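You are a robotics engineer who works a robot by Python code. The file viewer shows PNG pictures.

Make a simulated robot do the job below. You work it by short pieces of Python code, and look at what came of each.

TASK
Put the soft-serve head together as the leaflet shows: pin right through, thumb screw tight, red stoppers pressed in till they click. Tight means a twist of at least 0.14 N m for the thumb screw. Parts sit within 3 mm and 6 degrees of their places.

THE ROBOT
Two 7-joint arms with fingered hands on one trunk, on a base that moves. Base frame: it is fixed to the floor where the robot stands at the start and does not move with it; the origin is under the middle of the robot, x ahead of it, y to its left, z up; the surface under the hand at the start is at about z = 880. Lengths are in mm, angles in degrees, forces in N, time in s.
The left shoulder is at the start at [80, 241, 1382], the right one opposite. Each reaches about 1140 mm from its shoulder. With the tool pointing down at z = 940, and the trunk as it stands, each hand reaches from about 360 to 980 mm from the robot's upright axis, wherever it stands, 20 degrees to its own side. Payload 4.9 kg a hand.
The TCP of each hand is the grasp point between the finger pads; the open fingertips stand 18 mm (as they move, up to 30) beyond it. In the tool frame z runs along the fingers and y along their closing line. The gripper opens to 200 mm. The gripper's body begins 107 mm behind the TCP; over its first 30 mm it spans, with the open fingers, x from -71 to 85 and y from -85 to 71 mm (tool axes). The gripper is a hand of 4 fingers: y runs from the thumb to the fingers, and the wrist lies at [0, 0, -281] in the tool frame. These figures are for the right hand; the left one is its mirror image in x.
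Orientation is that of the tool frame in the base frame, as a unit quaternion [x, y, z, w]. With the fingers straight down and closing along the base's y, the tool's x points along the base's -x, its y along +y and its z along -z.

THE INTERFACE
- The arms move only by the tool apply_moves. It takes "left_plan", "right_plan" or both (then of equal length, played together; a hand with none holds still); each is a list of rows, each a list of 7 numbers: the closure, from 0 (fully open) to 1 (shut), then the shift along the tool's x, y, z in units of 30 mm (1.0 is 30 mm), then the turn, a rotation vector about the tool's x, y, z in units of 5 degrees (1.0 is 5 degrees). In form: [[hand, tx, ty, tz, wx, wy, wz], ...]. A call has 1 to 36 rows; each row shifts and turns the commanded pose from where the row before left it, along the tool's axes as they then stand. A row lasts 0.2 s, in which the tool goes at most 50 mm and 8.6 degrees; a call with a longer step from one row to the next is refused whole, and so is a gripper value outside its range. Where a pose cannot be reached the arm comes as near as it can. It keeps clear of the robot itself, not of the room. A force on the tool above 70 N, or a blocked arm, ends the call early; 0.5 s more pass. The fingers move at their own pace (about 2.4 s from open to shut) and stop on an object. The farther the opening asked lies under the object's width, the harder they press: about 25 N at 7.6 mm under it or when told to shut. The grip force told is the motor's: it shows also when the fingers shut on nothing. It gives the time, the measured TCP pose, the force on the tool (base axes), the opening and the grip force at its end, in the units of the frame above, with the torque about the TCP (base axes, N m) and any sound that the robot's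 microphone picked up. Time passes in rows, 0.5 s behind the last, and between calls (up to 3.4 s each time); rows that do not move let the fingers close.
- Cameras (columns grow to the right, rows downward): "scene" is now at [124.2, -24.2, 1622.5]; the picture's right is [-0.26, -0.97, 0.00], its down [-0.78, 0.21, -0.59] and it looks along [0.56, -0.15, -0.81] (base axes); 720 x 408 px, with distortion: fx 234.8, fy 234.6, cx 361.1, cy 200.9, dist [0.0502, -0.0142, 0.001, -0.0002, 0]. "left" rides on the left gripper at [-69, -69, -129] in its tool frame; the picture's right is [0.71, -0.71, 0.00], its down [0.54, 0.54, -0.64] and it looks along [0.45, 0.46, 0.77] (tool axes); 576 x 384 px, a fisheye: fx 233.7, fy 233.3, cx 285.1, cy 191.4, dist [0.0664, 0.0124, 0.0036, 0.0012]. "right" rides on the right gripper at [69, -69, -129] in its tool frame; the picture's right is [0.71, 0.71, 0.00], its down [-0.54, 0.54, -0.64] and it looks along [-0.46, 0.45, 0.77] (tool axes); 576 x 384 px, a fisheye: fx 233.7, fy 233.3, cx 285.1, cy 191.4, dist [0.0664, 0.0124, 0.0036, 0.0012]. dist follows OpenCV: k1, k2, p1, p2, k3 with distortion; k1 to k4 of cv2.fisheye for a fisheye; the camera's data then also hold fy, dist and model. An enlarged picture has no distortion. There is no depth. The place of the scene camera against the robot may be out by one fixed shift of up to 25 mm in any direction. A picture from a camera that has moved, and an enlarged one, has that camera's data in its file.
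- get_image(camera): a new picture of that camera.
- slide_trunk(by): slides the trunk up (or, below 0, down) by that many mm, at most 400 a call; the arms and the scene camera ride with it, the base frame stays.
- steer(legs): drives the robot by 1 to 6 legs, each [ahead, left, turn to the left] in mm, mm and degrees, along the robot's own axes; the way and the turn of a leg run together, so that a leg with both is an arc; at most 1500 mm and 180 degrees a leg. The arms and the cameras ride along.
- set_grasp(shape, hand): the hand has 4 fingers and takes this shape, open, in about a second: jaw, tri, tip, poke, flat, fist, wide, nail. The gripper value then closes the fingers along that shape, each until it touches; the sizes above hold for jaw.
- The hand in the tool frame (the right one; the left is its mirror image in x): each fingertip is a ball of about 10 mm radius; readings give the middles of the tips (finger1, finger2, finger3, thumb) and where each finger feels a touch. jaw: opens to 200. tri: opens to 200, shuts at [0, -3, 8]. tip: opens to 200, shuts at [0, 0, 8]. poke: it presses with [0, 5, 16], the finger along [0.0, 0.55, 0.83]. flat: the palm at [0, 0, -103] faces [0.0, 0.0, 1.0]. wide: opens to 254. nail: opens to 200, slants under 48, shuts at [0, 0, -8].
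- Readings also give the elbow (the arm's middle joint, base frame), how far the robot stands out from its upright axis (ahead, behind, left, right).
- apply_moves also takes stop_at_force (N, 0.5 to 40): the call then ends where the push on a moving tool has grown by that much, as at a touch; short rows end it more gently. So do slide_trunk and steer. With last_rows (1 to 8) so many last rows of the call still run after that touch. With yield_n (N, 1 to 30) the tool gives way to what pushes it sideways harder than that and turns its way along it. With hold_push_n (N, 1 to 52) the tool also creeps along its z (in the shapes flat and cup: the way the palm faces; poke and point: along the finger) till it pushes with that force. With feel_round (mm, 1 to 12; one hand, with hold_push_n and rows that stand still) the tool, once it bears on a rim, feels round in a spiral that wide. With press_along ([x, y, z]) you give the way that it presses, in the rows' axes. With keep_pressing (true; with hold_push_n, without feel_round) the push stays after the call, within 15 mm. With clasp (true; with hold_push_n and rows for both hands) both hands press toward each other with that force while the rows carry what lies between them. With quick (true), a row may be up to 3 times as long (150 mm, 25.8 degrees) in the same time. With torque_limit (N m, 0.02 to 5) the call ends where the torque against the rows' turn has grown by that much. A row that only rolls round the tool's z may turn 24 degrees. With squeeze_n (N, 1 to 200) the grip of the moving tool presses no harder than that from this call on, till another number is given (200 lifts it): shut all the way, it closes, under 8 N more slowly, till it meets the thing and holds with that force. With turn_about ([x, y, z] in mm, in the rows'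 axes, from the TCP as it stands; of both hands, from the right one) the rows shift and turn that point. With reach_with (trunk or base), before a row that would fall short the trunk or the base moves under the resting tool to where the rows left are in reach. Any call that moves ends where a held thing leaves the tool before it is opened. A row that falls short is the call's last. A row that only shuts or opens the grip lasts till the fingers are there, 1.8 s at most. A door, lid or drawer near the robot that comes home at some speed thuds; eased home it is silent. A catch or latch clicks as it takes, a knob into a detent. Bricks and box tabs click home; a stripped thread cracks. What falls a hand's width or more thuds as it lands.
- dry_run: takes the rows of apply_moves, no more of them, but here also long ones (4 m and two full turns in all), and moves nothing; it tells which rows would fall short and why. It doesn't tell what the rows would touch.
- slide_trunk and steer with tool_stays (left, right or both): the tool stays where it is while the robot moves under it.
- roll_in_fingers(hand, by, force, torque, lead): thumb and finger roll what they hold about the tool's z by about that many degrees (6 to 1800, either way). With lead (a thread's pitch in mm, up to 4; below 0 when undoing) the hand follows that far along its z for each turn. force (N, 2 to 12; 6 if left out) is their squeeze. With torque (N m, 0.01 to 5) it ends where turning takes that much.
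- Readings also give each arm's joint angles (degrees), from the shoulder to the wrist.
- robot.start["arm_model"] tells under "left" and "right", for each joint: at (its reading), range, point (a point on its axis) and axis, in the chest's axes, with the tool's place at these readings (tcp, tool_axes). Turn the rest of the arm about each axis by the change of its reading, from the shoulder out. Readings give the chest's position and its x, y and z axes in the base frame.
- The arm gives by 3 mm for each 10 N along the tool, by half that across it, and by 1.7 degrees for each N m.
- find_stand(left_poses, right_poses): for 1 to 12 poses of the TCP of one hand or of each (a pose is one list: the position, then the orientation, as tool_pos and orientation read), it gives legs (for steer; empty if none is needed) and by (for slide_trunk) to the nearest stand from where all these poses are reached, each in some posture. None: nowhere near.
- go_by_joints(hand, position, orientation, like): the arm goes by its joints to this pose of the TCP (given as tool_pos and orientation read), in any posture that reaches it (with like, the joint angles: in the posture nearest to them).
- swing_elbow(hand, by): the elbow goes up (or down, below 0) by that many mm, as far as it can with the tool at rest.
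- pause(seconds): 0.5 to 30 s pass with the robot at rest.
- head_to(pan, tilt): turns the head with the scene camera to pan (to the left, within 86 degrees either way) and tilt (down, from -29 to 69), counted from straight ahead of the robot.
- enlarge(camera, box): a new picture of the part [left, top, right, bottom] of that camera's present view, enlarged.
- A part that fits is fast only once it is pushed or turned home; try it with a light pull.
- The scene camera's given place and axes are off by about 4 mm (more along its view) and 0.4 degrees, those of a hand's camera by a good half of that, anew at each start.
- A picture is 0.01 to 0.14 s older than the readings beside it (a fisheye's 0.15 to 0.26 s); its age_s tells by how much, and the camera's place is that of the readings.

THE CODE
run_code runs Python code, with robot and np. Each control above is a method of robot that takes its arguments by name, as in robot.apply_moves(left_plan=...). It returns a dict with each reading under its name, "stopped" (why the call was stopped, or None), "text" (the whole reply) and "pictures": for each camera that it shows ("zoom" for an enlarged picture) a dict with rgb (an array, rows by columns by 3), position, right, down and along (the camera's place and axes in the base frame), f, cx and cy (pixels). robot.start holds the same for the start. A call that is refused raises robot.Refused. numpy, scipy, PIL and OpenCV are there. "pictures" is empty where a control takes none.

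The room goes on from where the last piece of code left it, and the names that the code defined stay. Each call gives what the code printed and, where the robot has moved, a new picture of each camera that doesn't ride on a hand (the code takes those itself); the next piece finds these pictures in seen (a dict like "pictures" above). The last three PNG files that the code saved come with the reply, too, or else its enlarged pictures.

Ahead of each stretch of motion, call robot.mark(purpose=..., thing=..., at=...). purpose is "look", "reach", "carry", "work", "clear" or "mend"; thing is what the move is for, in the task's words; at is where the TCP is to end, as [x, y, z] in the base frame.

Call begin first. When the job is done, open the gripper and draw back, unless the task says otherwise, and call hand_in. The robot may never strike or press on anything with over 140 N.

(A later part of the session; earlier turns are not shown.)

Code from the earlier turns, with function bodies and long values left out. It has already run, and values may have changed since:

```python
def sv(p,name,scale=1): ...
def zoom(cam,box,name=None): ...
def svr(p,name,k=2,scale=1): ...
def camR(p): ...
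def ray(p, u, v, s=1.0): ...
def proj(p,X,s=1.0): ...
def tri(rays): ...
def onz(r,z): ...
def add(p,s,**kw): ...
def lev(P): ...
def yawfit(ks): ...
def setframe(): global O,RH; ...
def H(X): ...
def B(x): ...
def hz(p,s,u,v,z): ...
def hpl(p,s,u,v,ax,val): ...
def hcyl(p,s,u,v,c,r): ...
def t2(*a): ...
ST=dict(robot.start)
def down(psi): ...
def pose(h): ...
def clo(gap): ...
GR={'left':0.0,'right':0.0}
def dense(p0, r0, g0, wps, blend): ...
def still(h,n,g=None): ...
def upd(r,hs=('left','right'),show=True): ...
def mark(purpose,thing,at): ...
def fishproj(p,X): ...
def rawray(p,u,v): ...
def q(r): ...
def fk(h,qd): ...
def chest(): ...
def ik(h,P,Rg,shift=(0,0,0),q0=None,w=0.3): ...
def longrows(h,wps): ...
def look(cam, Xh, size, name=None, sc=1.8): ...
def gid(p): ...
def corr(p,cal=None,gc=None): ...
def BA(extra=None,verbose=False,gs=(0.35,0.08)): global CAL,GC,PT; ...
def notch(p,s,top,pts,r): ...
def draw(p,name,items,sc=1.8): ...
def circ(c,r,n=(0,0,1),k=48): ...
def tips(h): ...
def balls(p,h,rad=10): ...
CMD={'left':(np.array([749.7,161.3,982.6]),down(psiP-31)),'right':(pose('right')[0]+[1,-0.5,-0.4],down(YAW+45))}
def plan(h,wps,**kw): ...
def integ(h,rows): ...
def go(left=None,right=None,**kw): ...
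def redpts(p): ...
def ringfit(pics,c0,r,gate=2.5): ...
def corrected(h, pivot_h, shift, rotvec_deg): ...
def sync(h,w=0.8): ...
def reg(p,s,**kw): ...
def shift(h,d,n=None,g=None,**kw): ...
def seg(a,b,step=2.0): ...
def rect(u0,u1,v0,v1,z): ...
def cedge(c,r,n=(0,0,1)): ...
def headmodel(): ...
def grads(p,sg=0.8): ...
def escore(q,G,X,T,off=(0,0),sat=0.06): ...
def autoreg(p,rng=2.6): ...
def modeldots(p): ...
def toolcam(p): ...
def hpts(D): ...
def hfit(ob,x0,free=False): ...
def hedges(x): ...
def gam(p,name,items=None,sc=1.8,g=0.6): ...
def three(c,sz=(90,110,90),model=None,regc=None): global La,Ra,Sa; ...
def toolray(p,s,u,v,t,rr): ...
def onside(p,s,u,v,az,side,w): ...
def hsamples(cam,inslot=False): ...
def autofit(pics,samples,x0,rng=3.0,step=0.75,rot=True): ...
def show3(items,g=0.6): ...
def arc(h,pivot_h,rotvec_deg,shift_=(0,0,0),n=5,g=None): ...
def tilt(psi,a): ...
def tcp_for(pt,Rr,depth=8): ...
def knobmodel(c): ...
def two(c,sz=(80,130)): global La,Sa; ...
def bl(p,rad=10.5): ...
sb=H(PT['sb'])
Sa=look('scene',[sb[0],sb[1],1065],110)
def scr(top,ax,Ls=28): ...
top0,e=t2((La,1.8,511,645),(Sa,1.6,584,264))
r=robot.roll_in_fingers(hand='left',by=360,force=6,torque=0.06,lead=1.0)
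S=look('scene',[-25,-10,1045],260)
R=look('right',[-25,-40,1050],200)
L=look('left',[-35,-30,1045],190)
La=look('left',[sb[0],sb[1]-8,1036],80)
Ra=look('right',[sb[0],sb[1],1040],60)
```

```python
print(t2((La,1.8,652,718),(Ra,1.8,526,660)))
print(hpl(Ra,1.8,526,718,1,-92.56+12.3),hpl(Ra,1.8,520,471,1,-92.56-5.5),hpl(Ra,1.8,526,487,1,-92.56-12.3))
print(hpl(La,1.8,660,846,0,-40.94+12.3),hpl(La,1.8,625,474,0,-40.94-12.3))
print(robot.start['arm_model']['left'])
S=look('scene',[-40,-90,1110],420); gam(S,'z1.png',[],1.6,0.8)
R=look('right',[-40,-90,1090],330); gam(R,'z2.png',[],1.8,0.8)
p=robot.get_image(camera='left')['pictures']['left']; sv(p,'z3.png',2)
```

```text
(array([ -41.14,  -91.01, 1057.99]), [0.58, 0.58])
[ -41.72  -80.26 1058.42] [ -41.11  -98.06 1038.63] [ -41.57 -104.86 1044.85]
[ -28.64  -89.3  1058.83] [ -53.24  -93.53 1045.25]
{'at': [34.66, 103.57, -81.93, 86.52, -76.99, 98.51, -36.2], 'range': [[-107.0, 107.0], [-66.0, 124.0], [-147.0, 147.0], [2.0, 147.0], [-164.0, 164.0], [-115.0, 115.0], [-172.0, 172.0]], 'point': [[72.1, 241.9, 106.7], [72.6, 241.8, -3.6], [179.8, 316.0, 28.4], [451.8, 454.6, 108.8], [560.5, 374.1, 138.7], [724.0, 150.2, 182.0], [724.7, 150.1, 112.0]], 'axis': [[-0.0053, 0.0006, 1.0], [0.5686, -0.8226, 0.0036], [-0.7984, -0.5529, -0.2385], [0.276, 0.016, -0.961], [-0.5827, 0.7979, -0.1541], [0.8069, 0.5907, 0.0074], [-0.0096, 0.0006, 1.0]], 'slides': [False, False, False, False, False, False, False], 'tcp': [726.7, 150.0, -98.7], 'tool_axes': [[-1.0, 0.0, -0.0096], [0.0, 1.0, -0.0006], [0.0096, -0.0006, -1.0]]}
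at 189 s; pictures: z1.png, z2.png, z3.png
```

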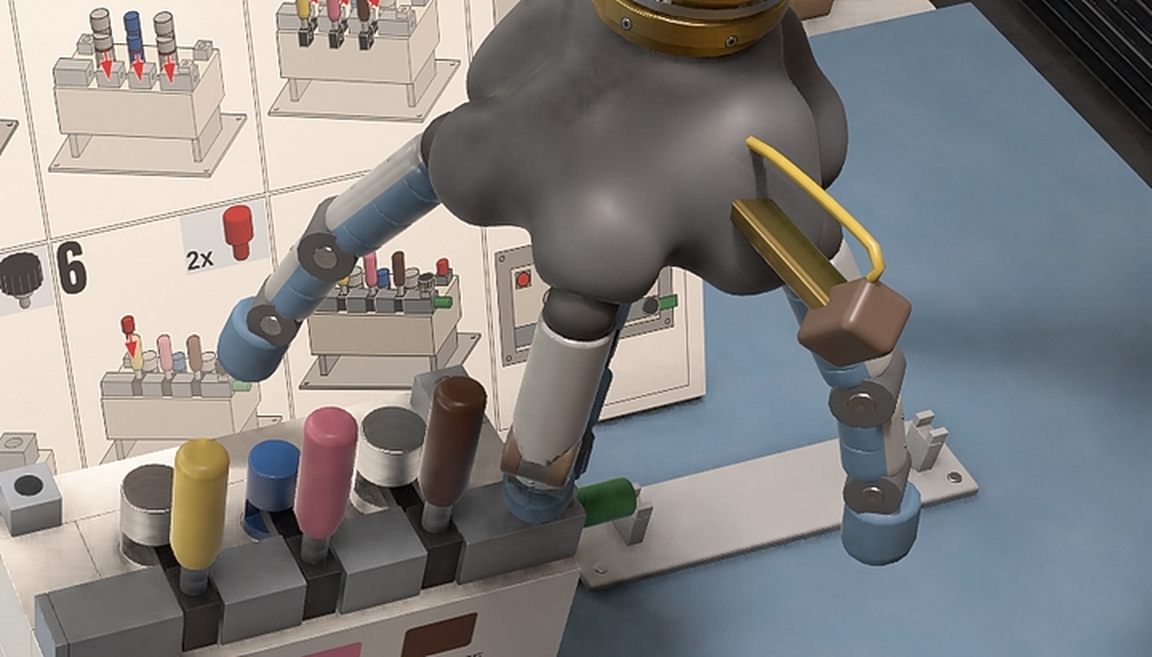

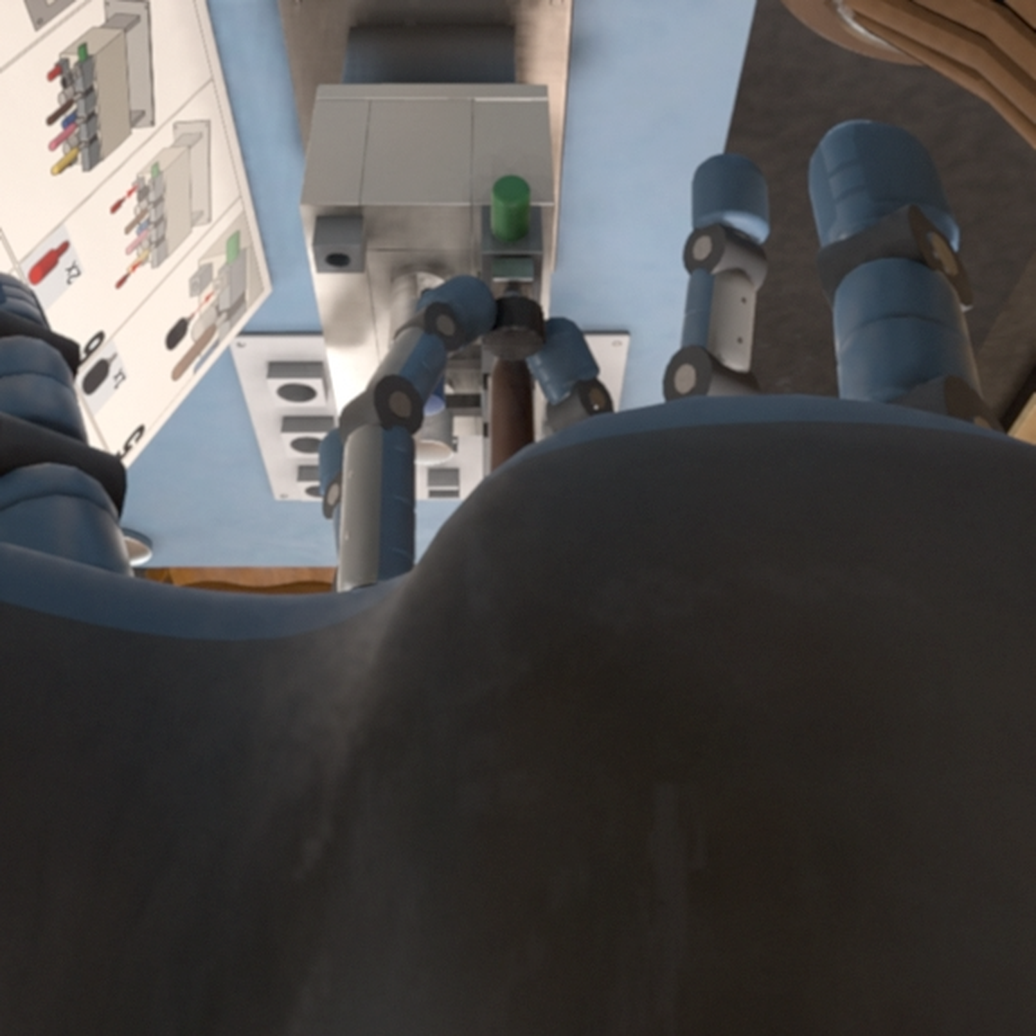

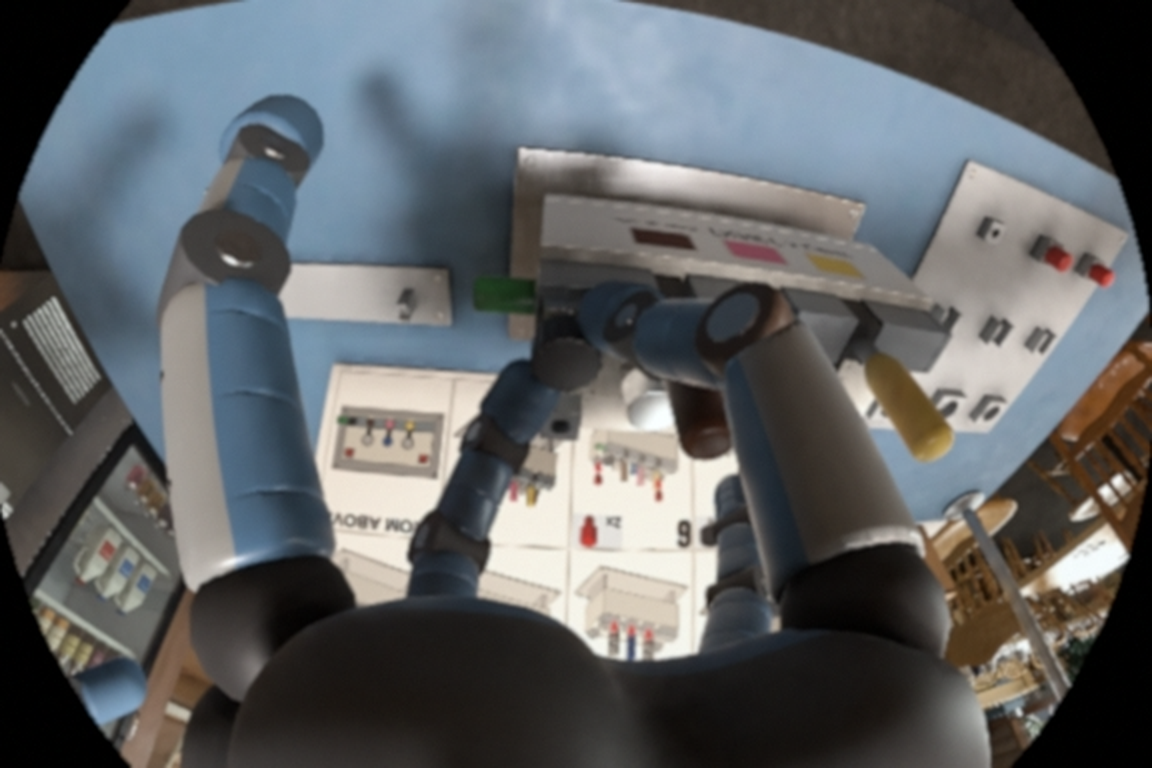

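```python
Lt=toolcam(La); t,rq=La['tool']
X=onz(ray(Lt,652,718,1.8),1058.3); print('knob in tool',rq.inv().apply(X-t))
GR['left']=clo(10); CMD['left']=pose('left')
def azs(rq): 
    x=RH.T@rq.apply([1,0,0]); return np.degrees(np.arctan2(x[1],x[0]))
print(azs(CMD['left'][1]), np.degrees(RH.T@rq.apply([0,0,1]))[:2])
GO,GS=clo(33),clo(10)
def roll(g,degs): return [[g,0,0,0,0,0,d/5] for d in degs]
def stroke(a=38): 
    pr=np.array([0.29,0.42,0.29])*a
    return roll(GO,[0])+roll(GO,-pr)+roll(GS,[0])+roll(GS,pr)
rows=roll(GS,[6.5,6.5])+stroke()+stroke()
print(robot.dry_run(left_plan=rows)['text'])
```

```text
knob in tool [1.33 3.55 0.72]
49.33935693294629 [0.73 1.19]
every row is in reach
left fingertips at the last pose, as now bent (base frame): [[532.0, -418.0, 1051.0], [635.0, -361.0, 1051.0], [712.0, -273.0, 1056.0], [610.0, -331.0, 1052.0]]
at 189 s; pictures: scene
```

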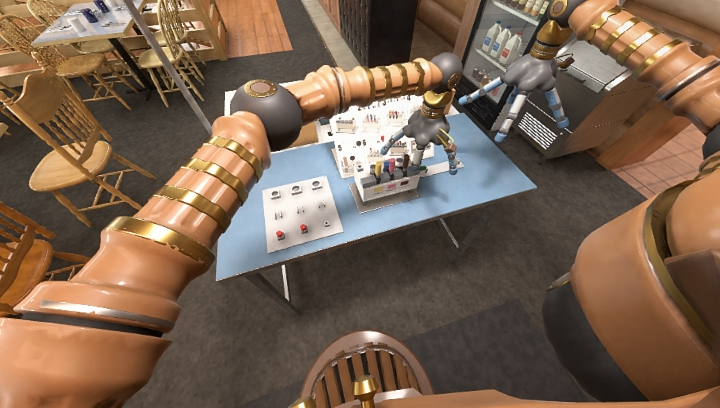

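```python
mark('work','thumb screw',pose('left')[0])
rows=[[GS,0.7/30,1.0/30,0,0,0,0]]+roll(GS,[6.5,6.5])+stroke()+stroke()
r=go(left=rows,squeeze_n=8,torque_limit=0.1)
print(ST['left_fingertips'],azs(pose('left')[1]))
def gauge():
    global Ra,La,S
    w=look('right',[-25,-92,1015],150); print(autoreg(w,3.4))
    Ra=look('right',[sb[0],sb[1],1040],60); gam(Ra,'z2.png',modeldots(Ra),1.8,0.6)
    La=look('left',[sb[0],sb[1]-5,1040],80); gam(La,'z1.png',[],1.8,0.6)
    S=look('scene',[-25,-10,1045],260); gam(S,'z3.png',[],1.6,0.8)
gauge()
```

```text
t 196.3 stopped: None
left H [ -39.55  -93.25 1059.2 ] ypr [-141.46    1.38   -0.12] F [0.8, -1.2, -0.9] T [-0.05, -0.02, 0.01] gap 23.8 grip 8.4
  | left_touch: [-, [-0.3, 11.7, 7.8], -, [-0.4, -13.6, 7.5]]
  | left joints allow a turn about the tool's z of: [10.0, -330.0]
  cmd [ -38.88  -91.95 1059.01] read-cmd [-0.67 -1.3   0.19]
[[-127.4, -0.7, 1.2], [0.2, 19.0, 7.2], [122.1, 0.6, 3.8], [0.3, -20.6, 7.1]] 36.28532672381882
[1.   1.95]
at 196 s; pictures: scene, z2.png, z1.png, z3.png
```

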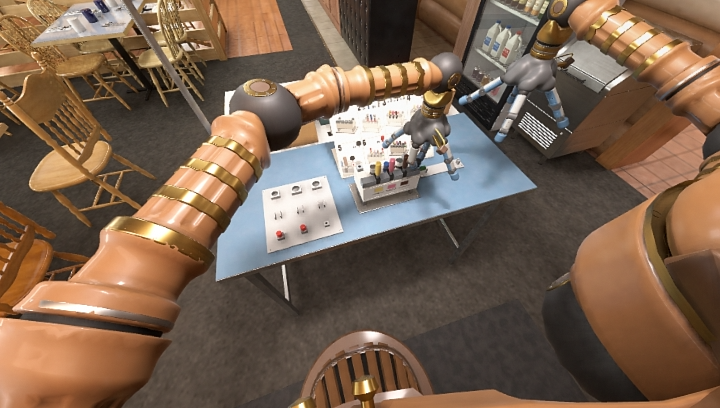

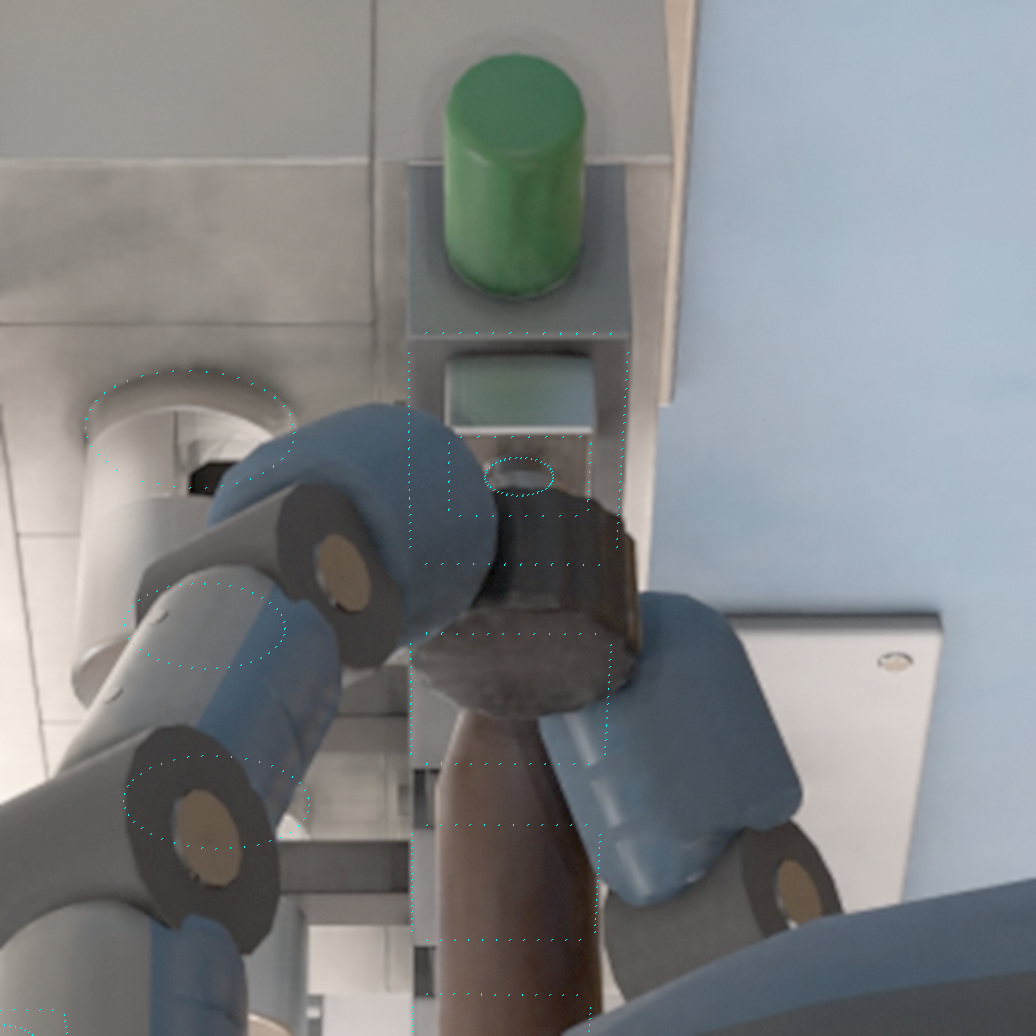

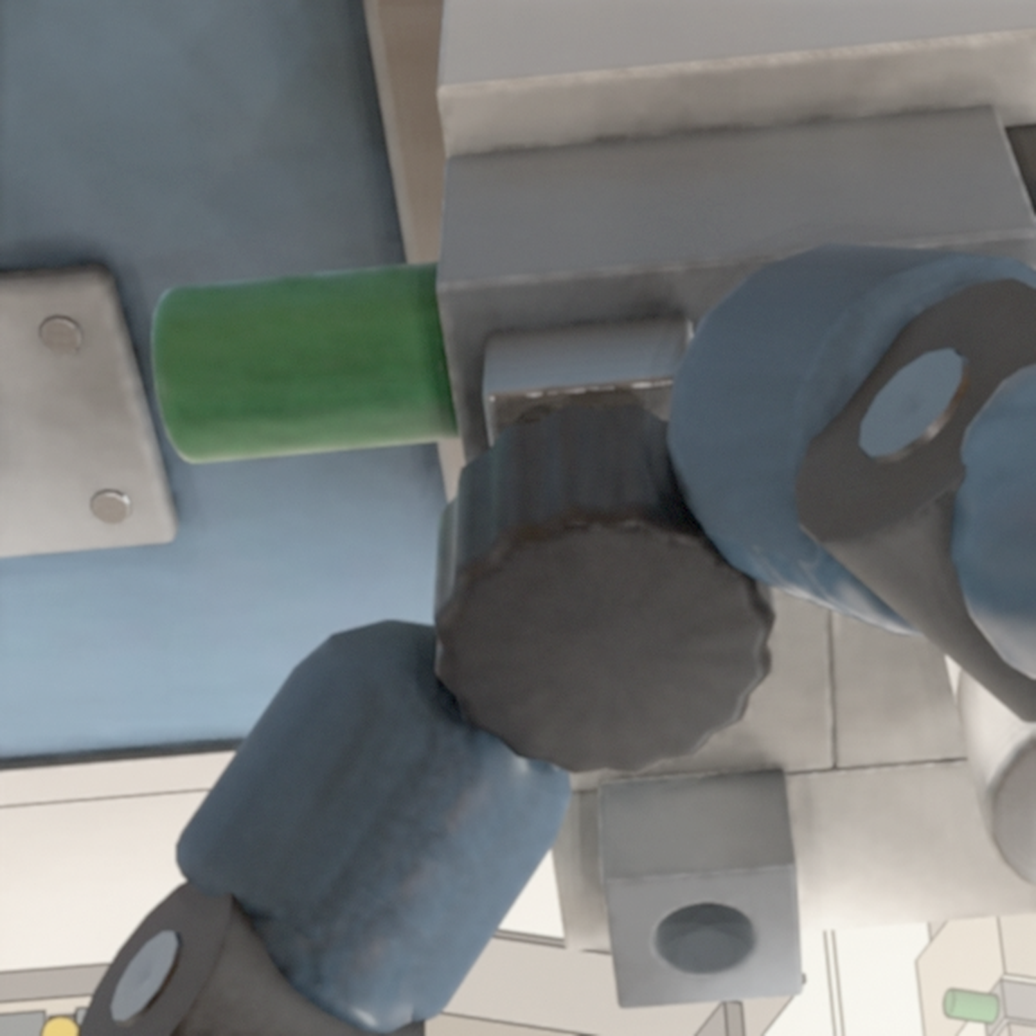

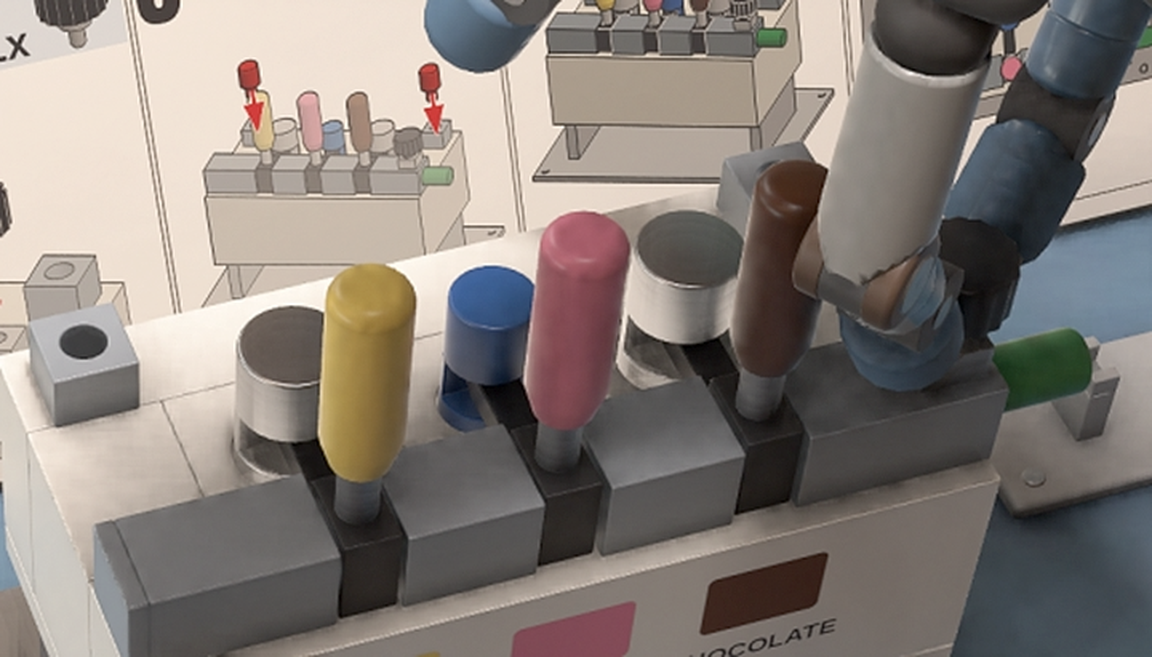

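```python
turned=89
for k in range(2):
    r=go(left=stroke()*4,squeeze_n=8,torque_limit=0.1)
    if r['stopped']: break
    turned+=152
print(turned,ST['left_fingertips'],azs(pose('left')[1]))
gauge()
```

```text
t 209.2 stopped: None
left H [ -39.16  -91.07 1059.6 ] ypr [-141.47    0.98   -0.38] F [-3.4, -0.3, 0.4] T [0.03, 0.03, 0.0] gap 24.2 grip 7.1
  | left_touch: [-, [-0.5, 10.3, 7.2], -, [-0.8, -13.1, 7.5]]
  | left joints allow a turn about the tool's z of: [10.0, -330.0]
  cmd [ -38.88  -91.95 1059.01] read-cmd [-0.28  0.88  0.59]
t 222.2 stopped: None
left H [ -38.92  -92.68 1059.2 ] ypr [-141.1     1.16   -0.2 ] F [0.3, -0.4, 0.1] T [-0.03, 0.0, 0.0] gap 24.5 grip 8.7
  | left_touch: [-, [-0.1, 12.2, 6.6], -, [-1.0, -12.7, 7.0]]
  | left joints allow a turn about the tool's z of: [10.0, -330.0]
  cmd [ -38.88  -91.95 1059.01] read-cmd [-0.05 -0.73  0.19]
393 [[-115.8, -0.2, 6.4], [-0.2, 18.6, 7.3], [116.0, -0.2, 6.3], [0.5, -19.8, 6.9]] 36.64713927342928
[0.95 2.35]
at 222 s; pictures: scene, z2.png, z1.png, z3.png
```

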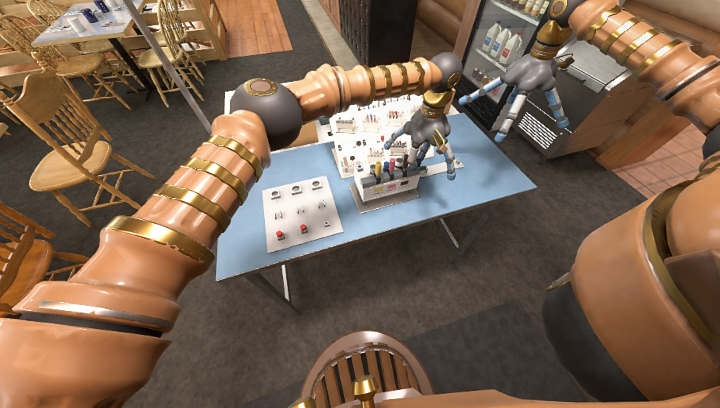

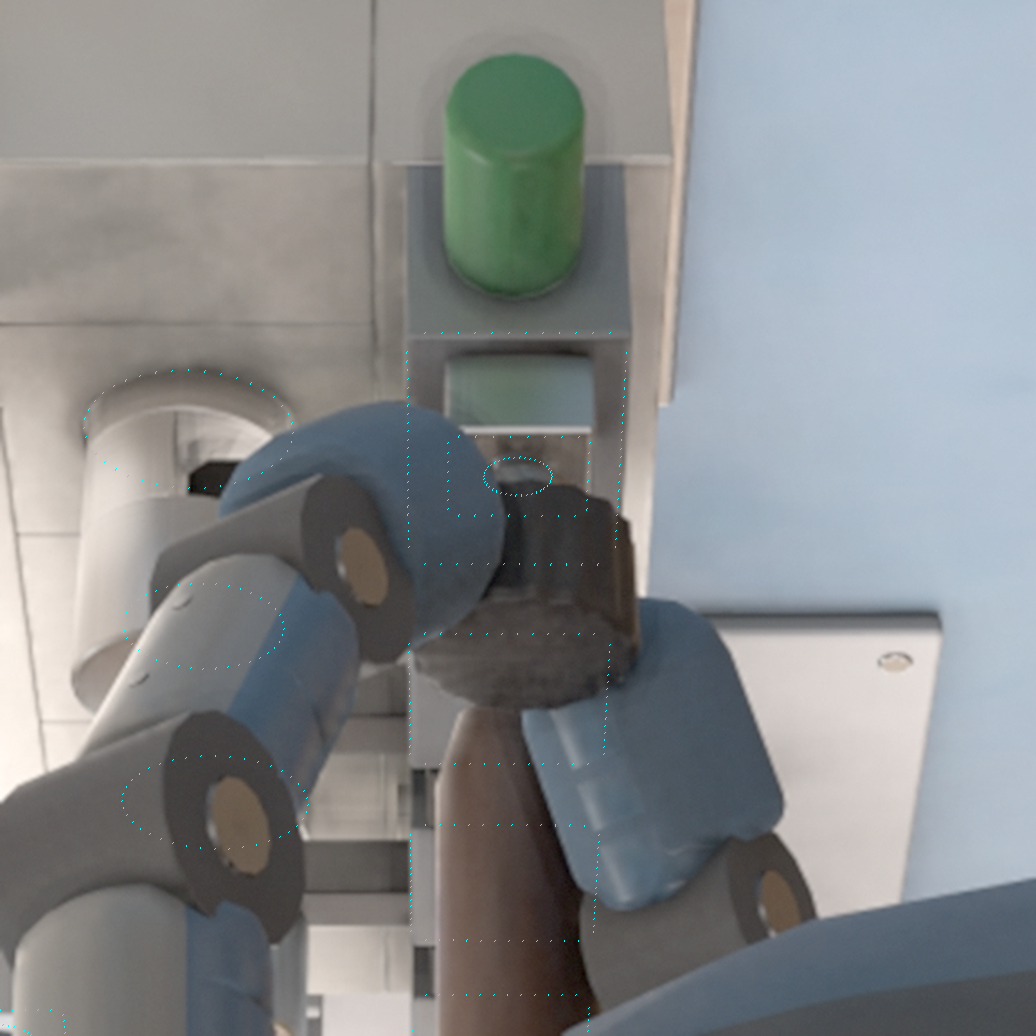

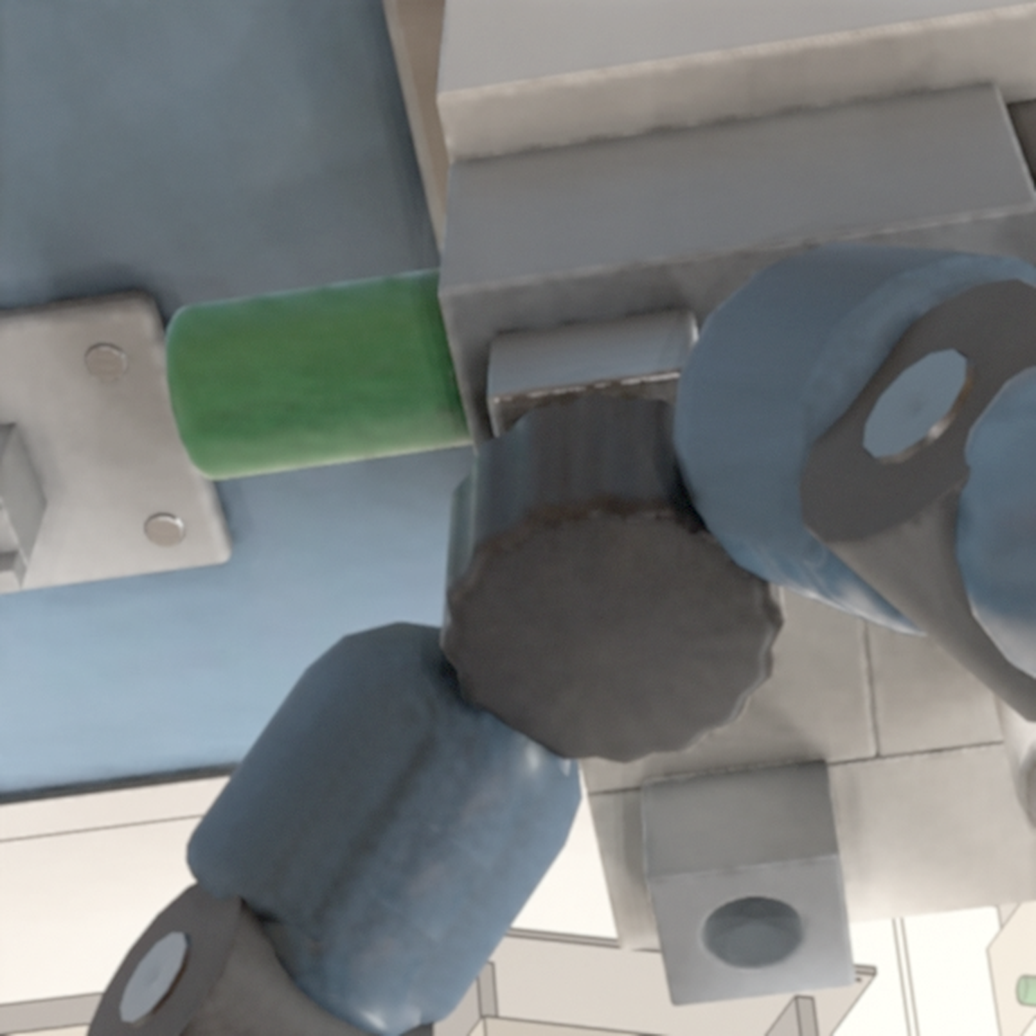

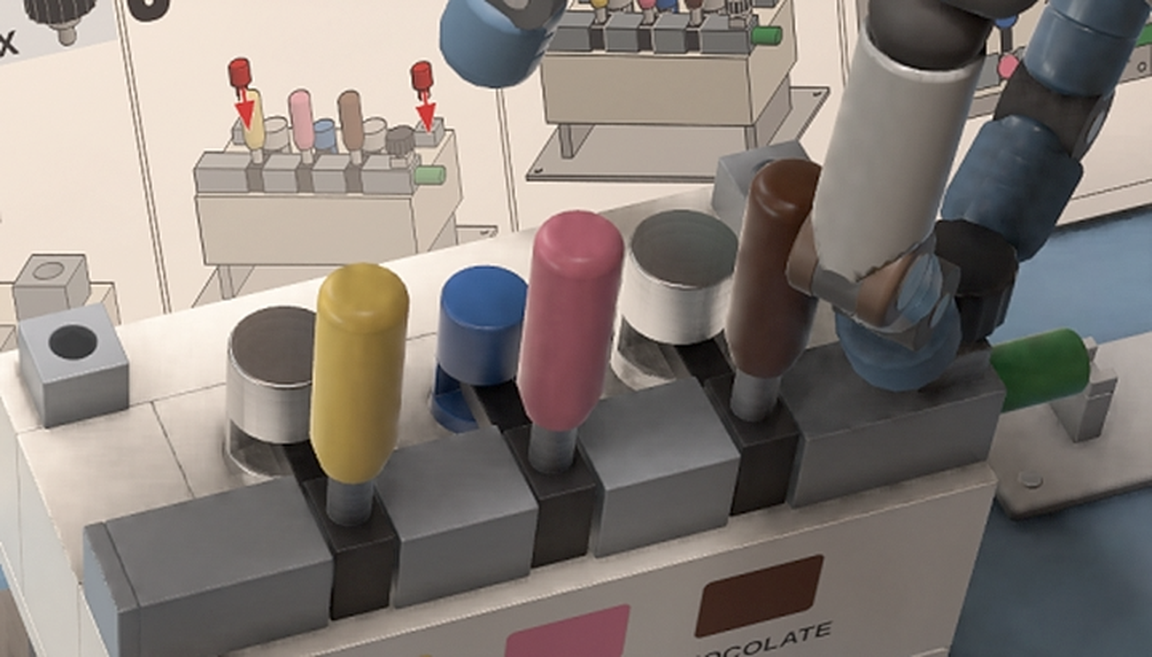

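```python
r=robot.get_image(camera='left'); print(r['text'])
print(azs(CMD['left'][1]))
print(La['tool'][1].as_euler('ZYX',degrees=True), np.degrees(np.arctan2(*(RH.T@np.array(La['right']))[[1,0]])))
gam(La,'z1.png',modeldots(La),1.8,0.6)
```

```text
taken
36.336075497369094
[  38.9    -1.16 -179.8 ] 81.72239891799968
at 222 s; pictures: z1.png
```

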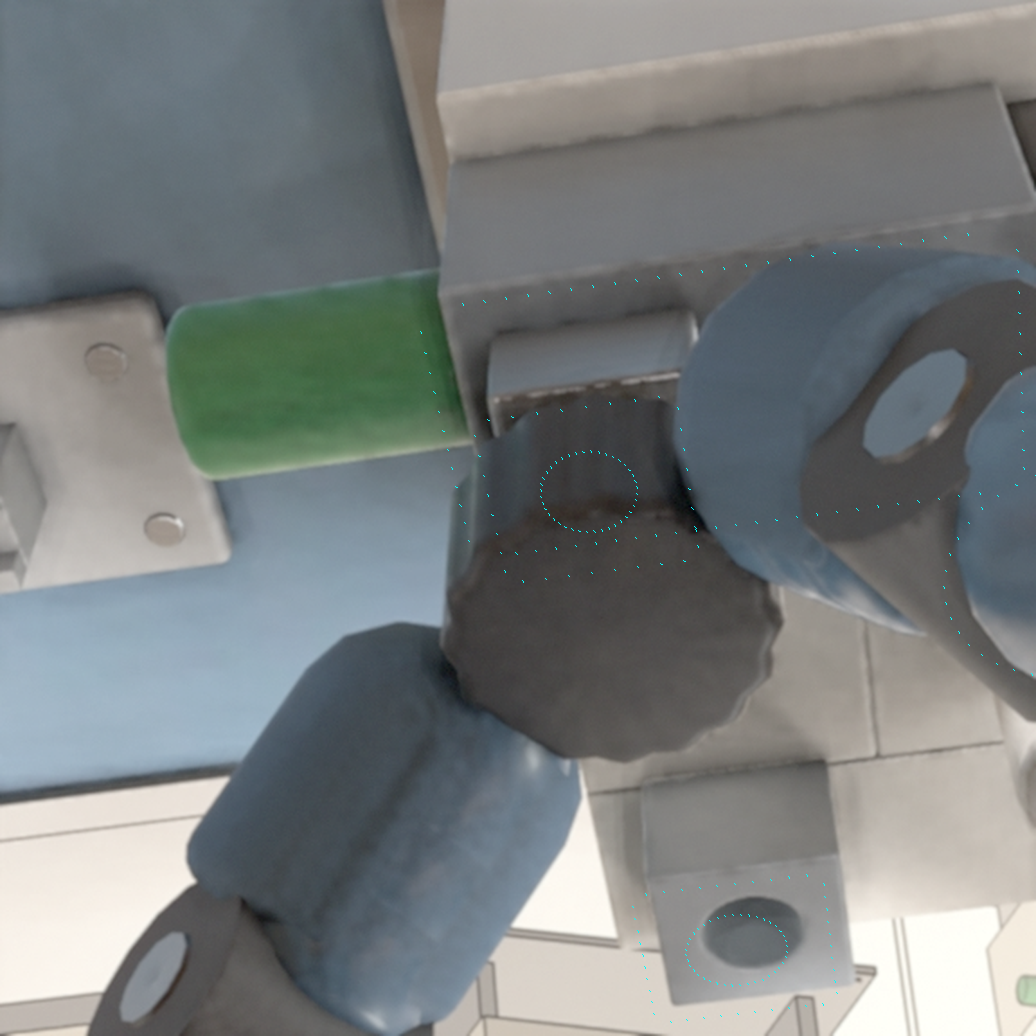

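```python
for k in range(3):
    rows=stroke()*4
    if k==0: rows=roll(GO,[0])+[[GO,0,0,1.5/30,0,0,0]]+rows[1:]
    r=go(left=rows,squeeze_n=8,torque_limit=0.1)
    if r['stopped']: break
    turned+=152
print(turned,ST['left_fingertips'],azs(pose('left')[1]))
gauge()
```

```text
t 234.8 stopped: None
left H [ -40.3   -92.12 1056.2 ] ypr [-141.36    1.28   -0.52] F [-2.1, -1.2, -0.4] T [-0.02, -0.01, 0.01] gap 24.5 grip 8.1
  | left_touch: [-, [-0.1, 12.1, 7.1], -, [-0.2, -14.1, 7.8]]
  | left joints allow a turn about the tool's z of: [10.0, -330.0]
  cmd [ -38.86  -91.92 1057.51] read-cmd [-1.45 -0.2  -1.31]
t 247.9 stopped: None
left H [ -38.98  -91.47 1057.5 ] ypr [-141.36    1.16   -0.2 ] F [-0.1, -1.0, 1.1] T [-0.01, -0.05, 0.05] gap 25.1 grip 5.0
  | left_touch: [-, [0.2, 11.7, 6.4], -, [-0.7, -12.4, 7.6]]
  | left joints allow a turn about the tool's z of: [10.0, -330.0]
  cmd [ -38.86  -91.92 1057.51] read-cmd [-0.12  0.45 -0.01]
t 260.5 stopped: None
left H [ -40.38  -91.62 1057.4 ] ypr [-140.96    1.09   -0.34] F [0.1, -0.4, -0.1] T [0.02, -0.04, -0.03] gap 24.7 grip 7.5
  | left_touch: [-, [-0.3, 12.4, 7.6], -, [-0.5, -12.4, 6.4]]
  | left joints allow a turn about the tool's z of: [10.0, -330.0]
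  cmd [ -38.86  -91.92 1057.51] read-cmd [-1.53  0.3  -0.11]
849 [[-117.5, 0.0, 5.7], [0.3, 18.6, 8.2], [118.7, -0.3, 4.6], [0.2, -21.6, 7.2]] 36.79216026337408
[1.  2.7]
at 260 s; pictures: scene, z2.png, z1.png, z3.png
```

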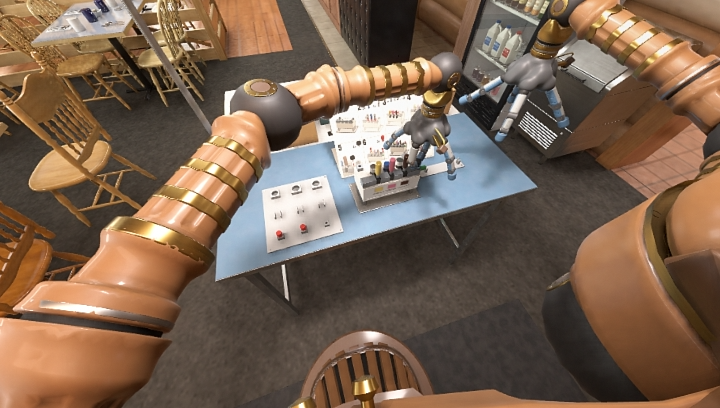

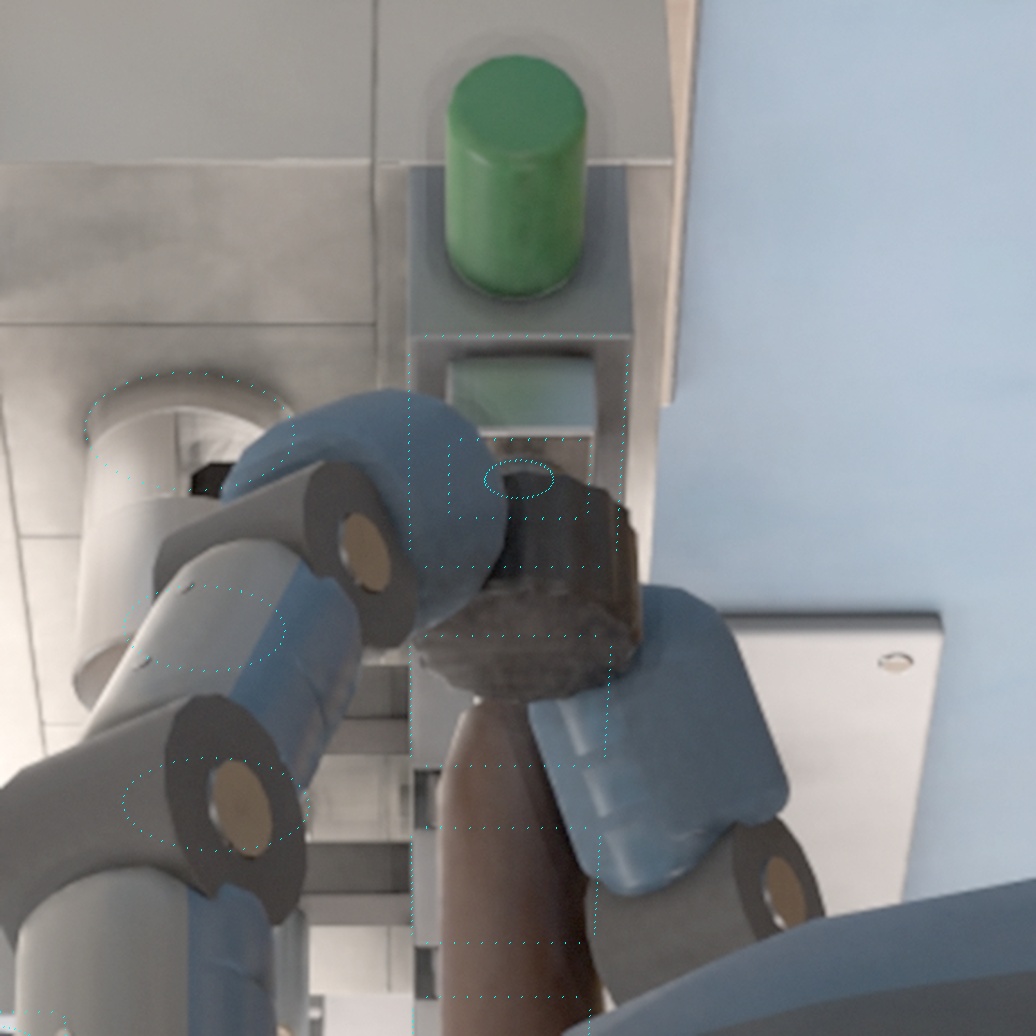

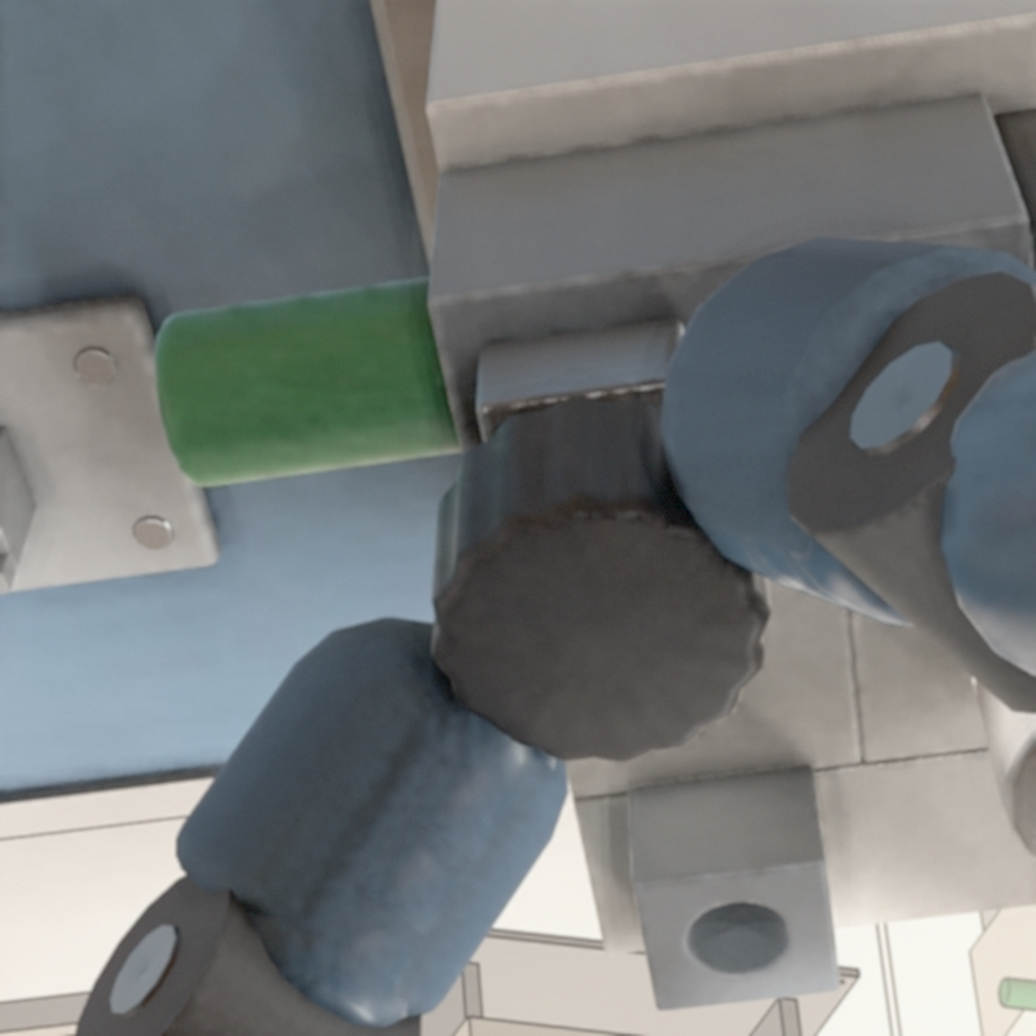

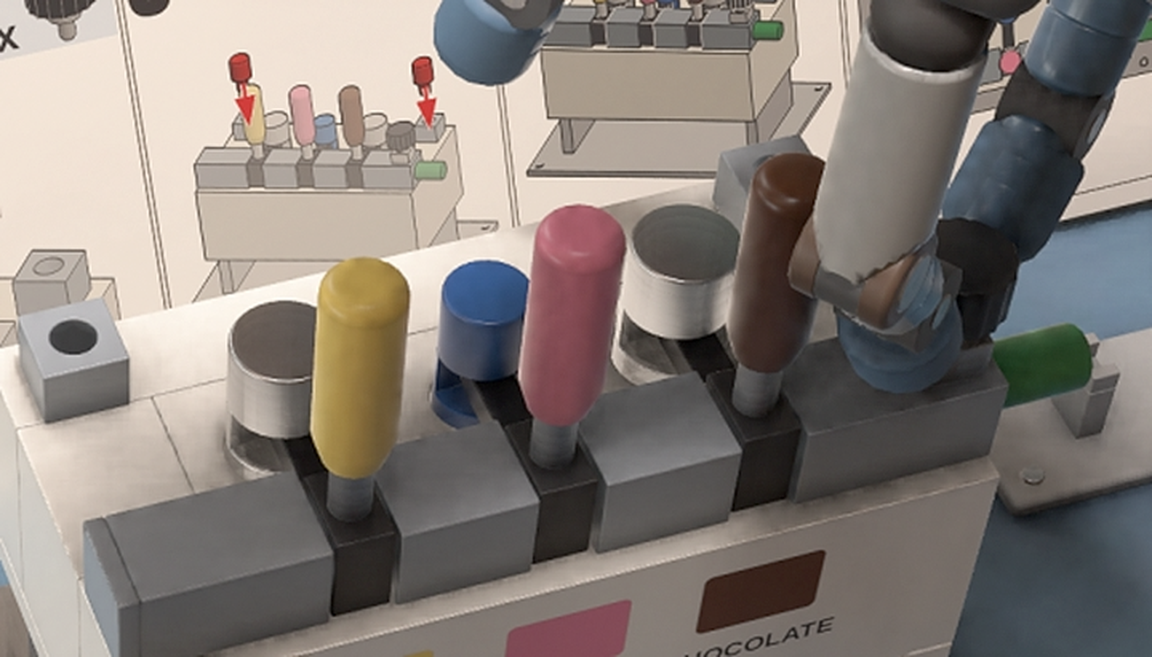

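```python
for k in range(2):
    rows=stroke()*4
    if k==0: rows=roll(GO,[0])+[[GO,0,0,1.0/30,0,0,0]]+rows[1:]
    r=go(left=rows,squeeze_n=8,torque_limit=0.08)
    if r['stopped']: break
    turned+=152
print(turned,ST['left_fingertips'],azs(pose('left')[1]))
gauge()
```

```text
t 273.4 stopped: None
left H [ -39.59  -91.85 1056.  ] ypr [-141.46    1.23   -0.05] F [0.0, -0.8, -0.6] T [-0.04, -0.02, 0.01] gap 24.8 grip 8.0
  | left_touch: [-, [-0.5, 11.4, 5.7], -, [-0.5, -12.9, 6.7]]
  | left joints allow a turn about the tool's z of: [10.0, -330.0]
  cmd [ -38.84  -91.9  1056.51] read-cmd [-0.75  0.05 -0.51]
t 285.9 stopped: None
left H [ -39.79  -91.94 1056.6 ] ypr [-141.36    1.31   -0.27] F [-2.1, -0.1, 0.1] T [-0.03, -0.02, 0.04] gap 23.7 grip 7.9
  | left_touch: [-, [-1.6, 11.3, 7.6], -, [-1.2, -13.6, 8.0]]
  | left joints allow a turn about the tool's z of: [10.0, -330.0]
  cmd [ -38.84  -91.9  1056.51] read-cmd [-0.95 -0.04  0.09]
1153 [[-117.5, -0.5, 4.8], [0.0, 19.3, 5.8], [125.9, -0.1, 0.8], [0.1, -20.5, 7.8]] 36.391886519155015
[0.6  2.45]
at 286 s; pictures: scene, z2.png, z1.png, z3.png
```

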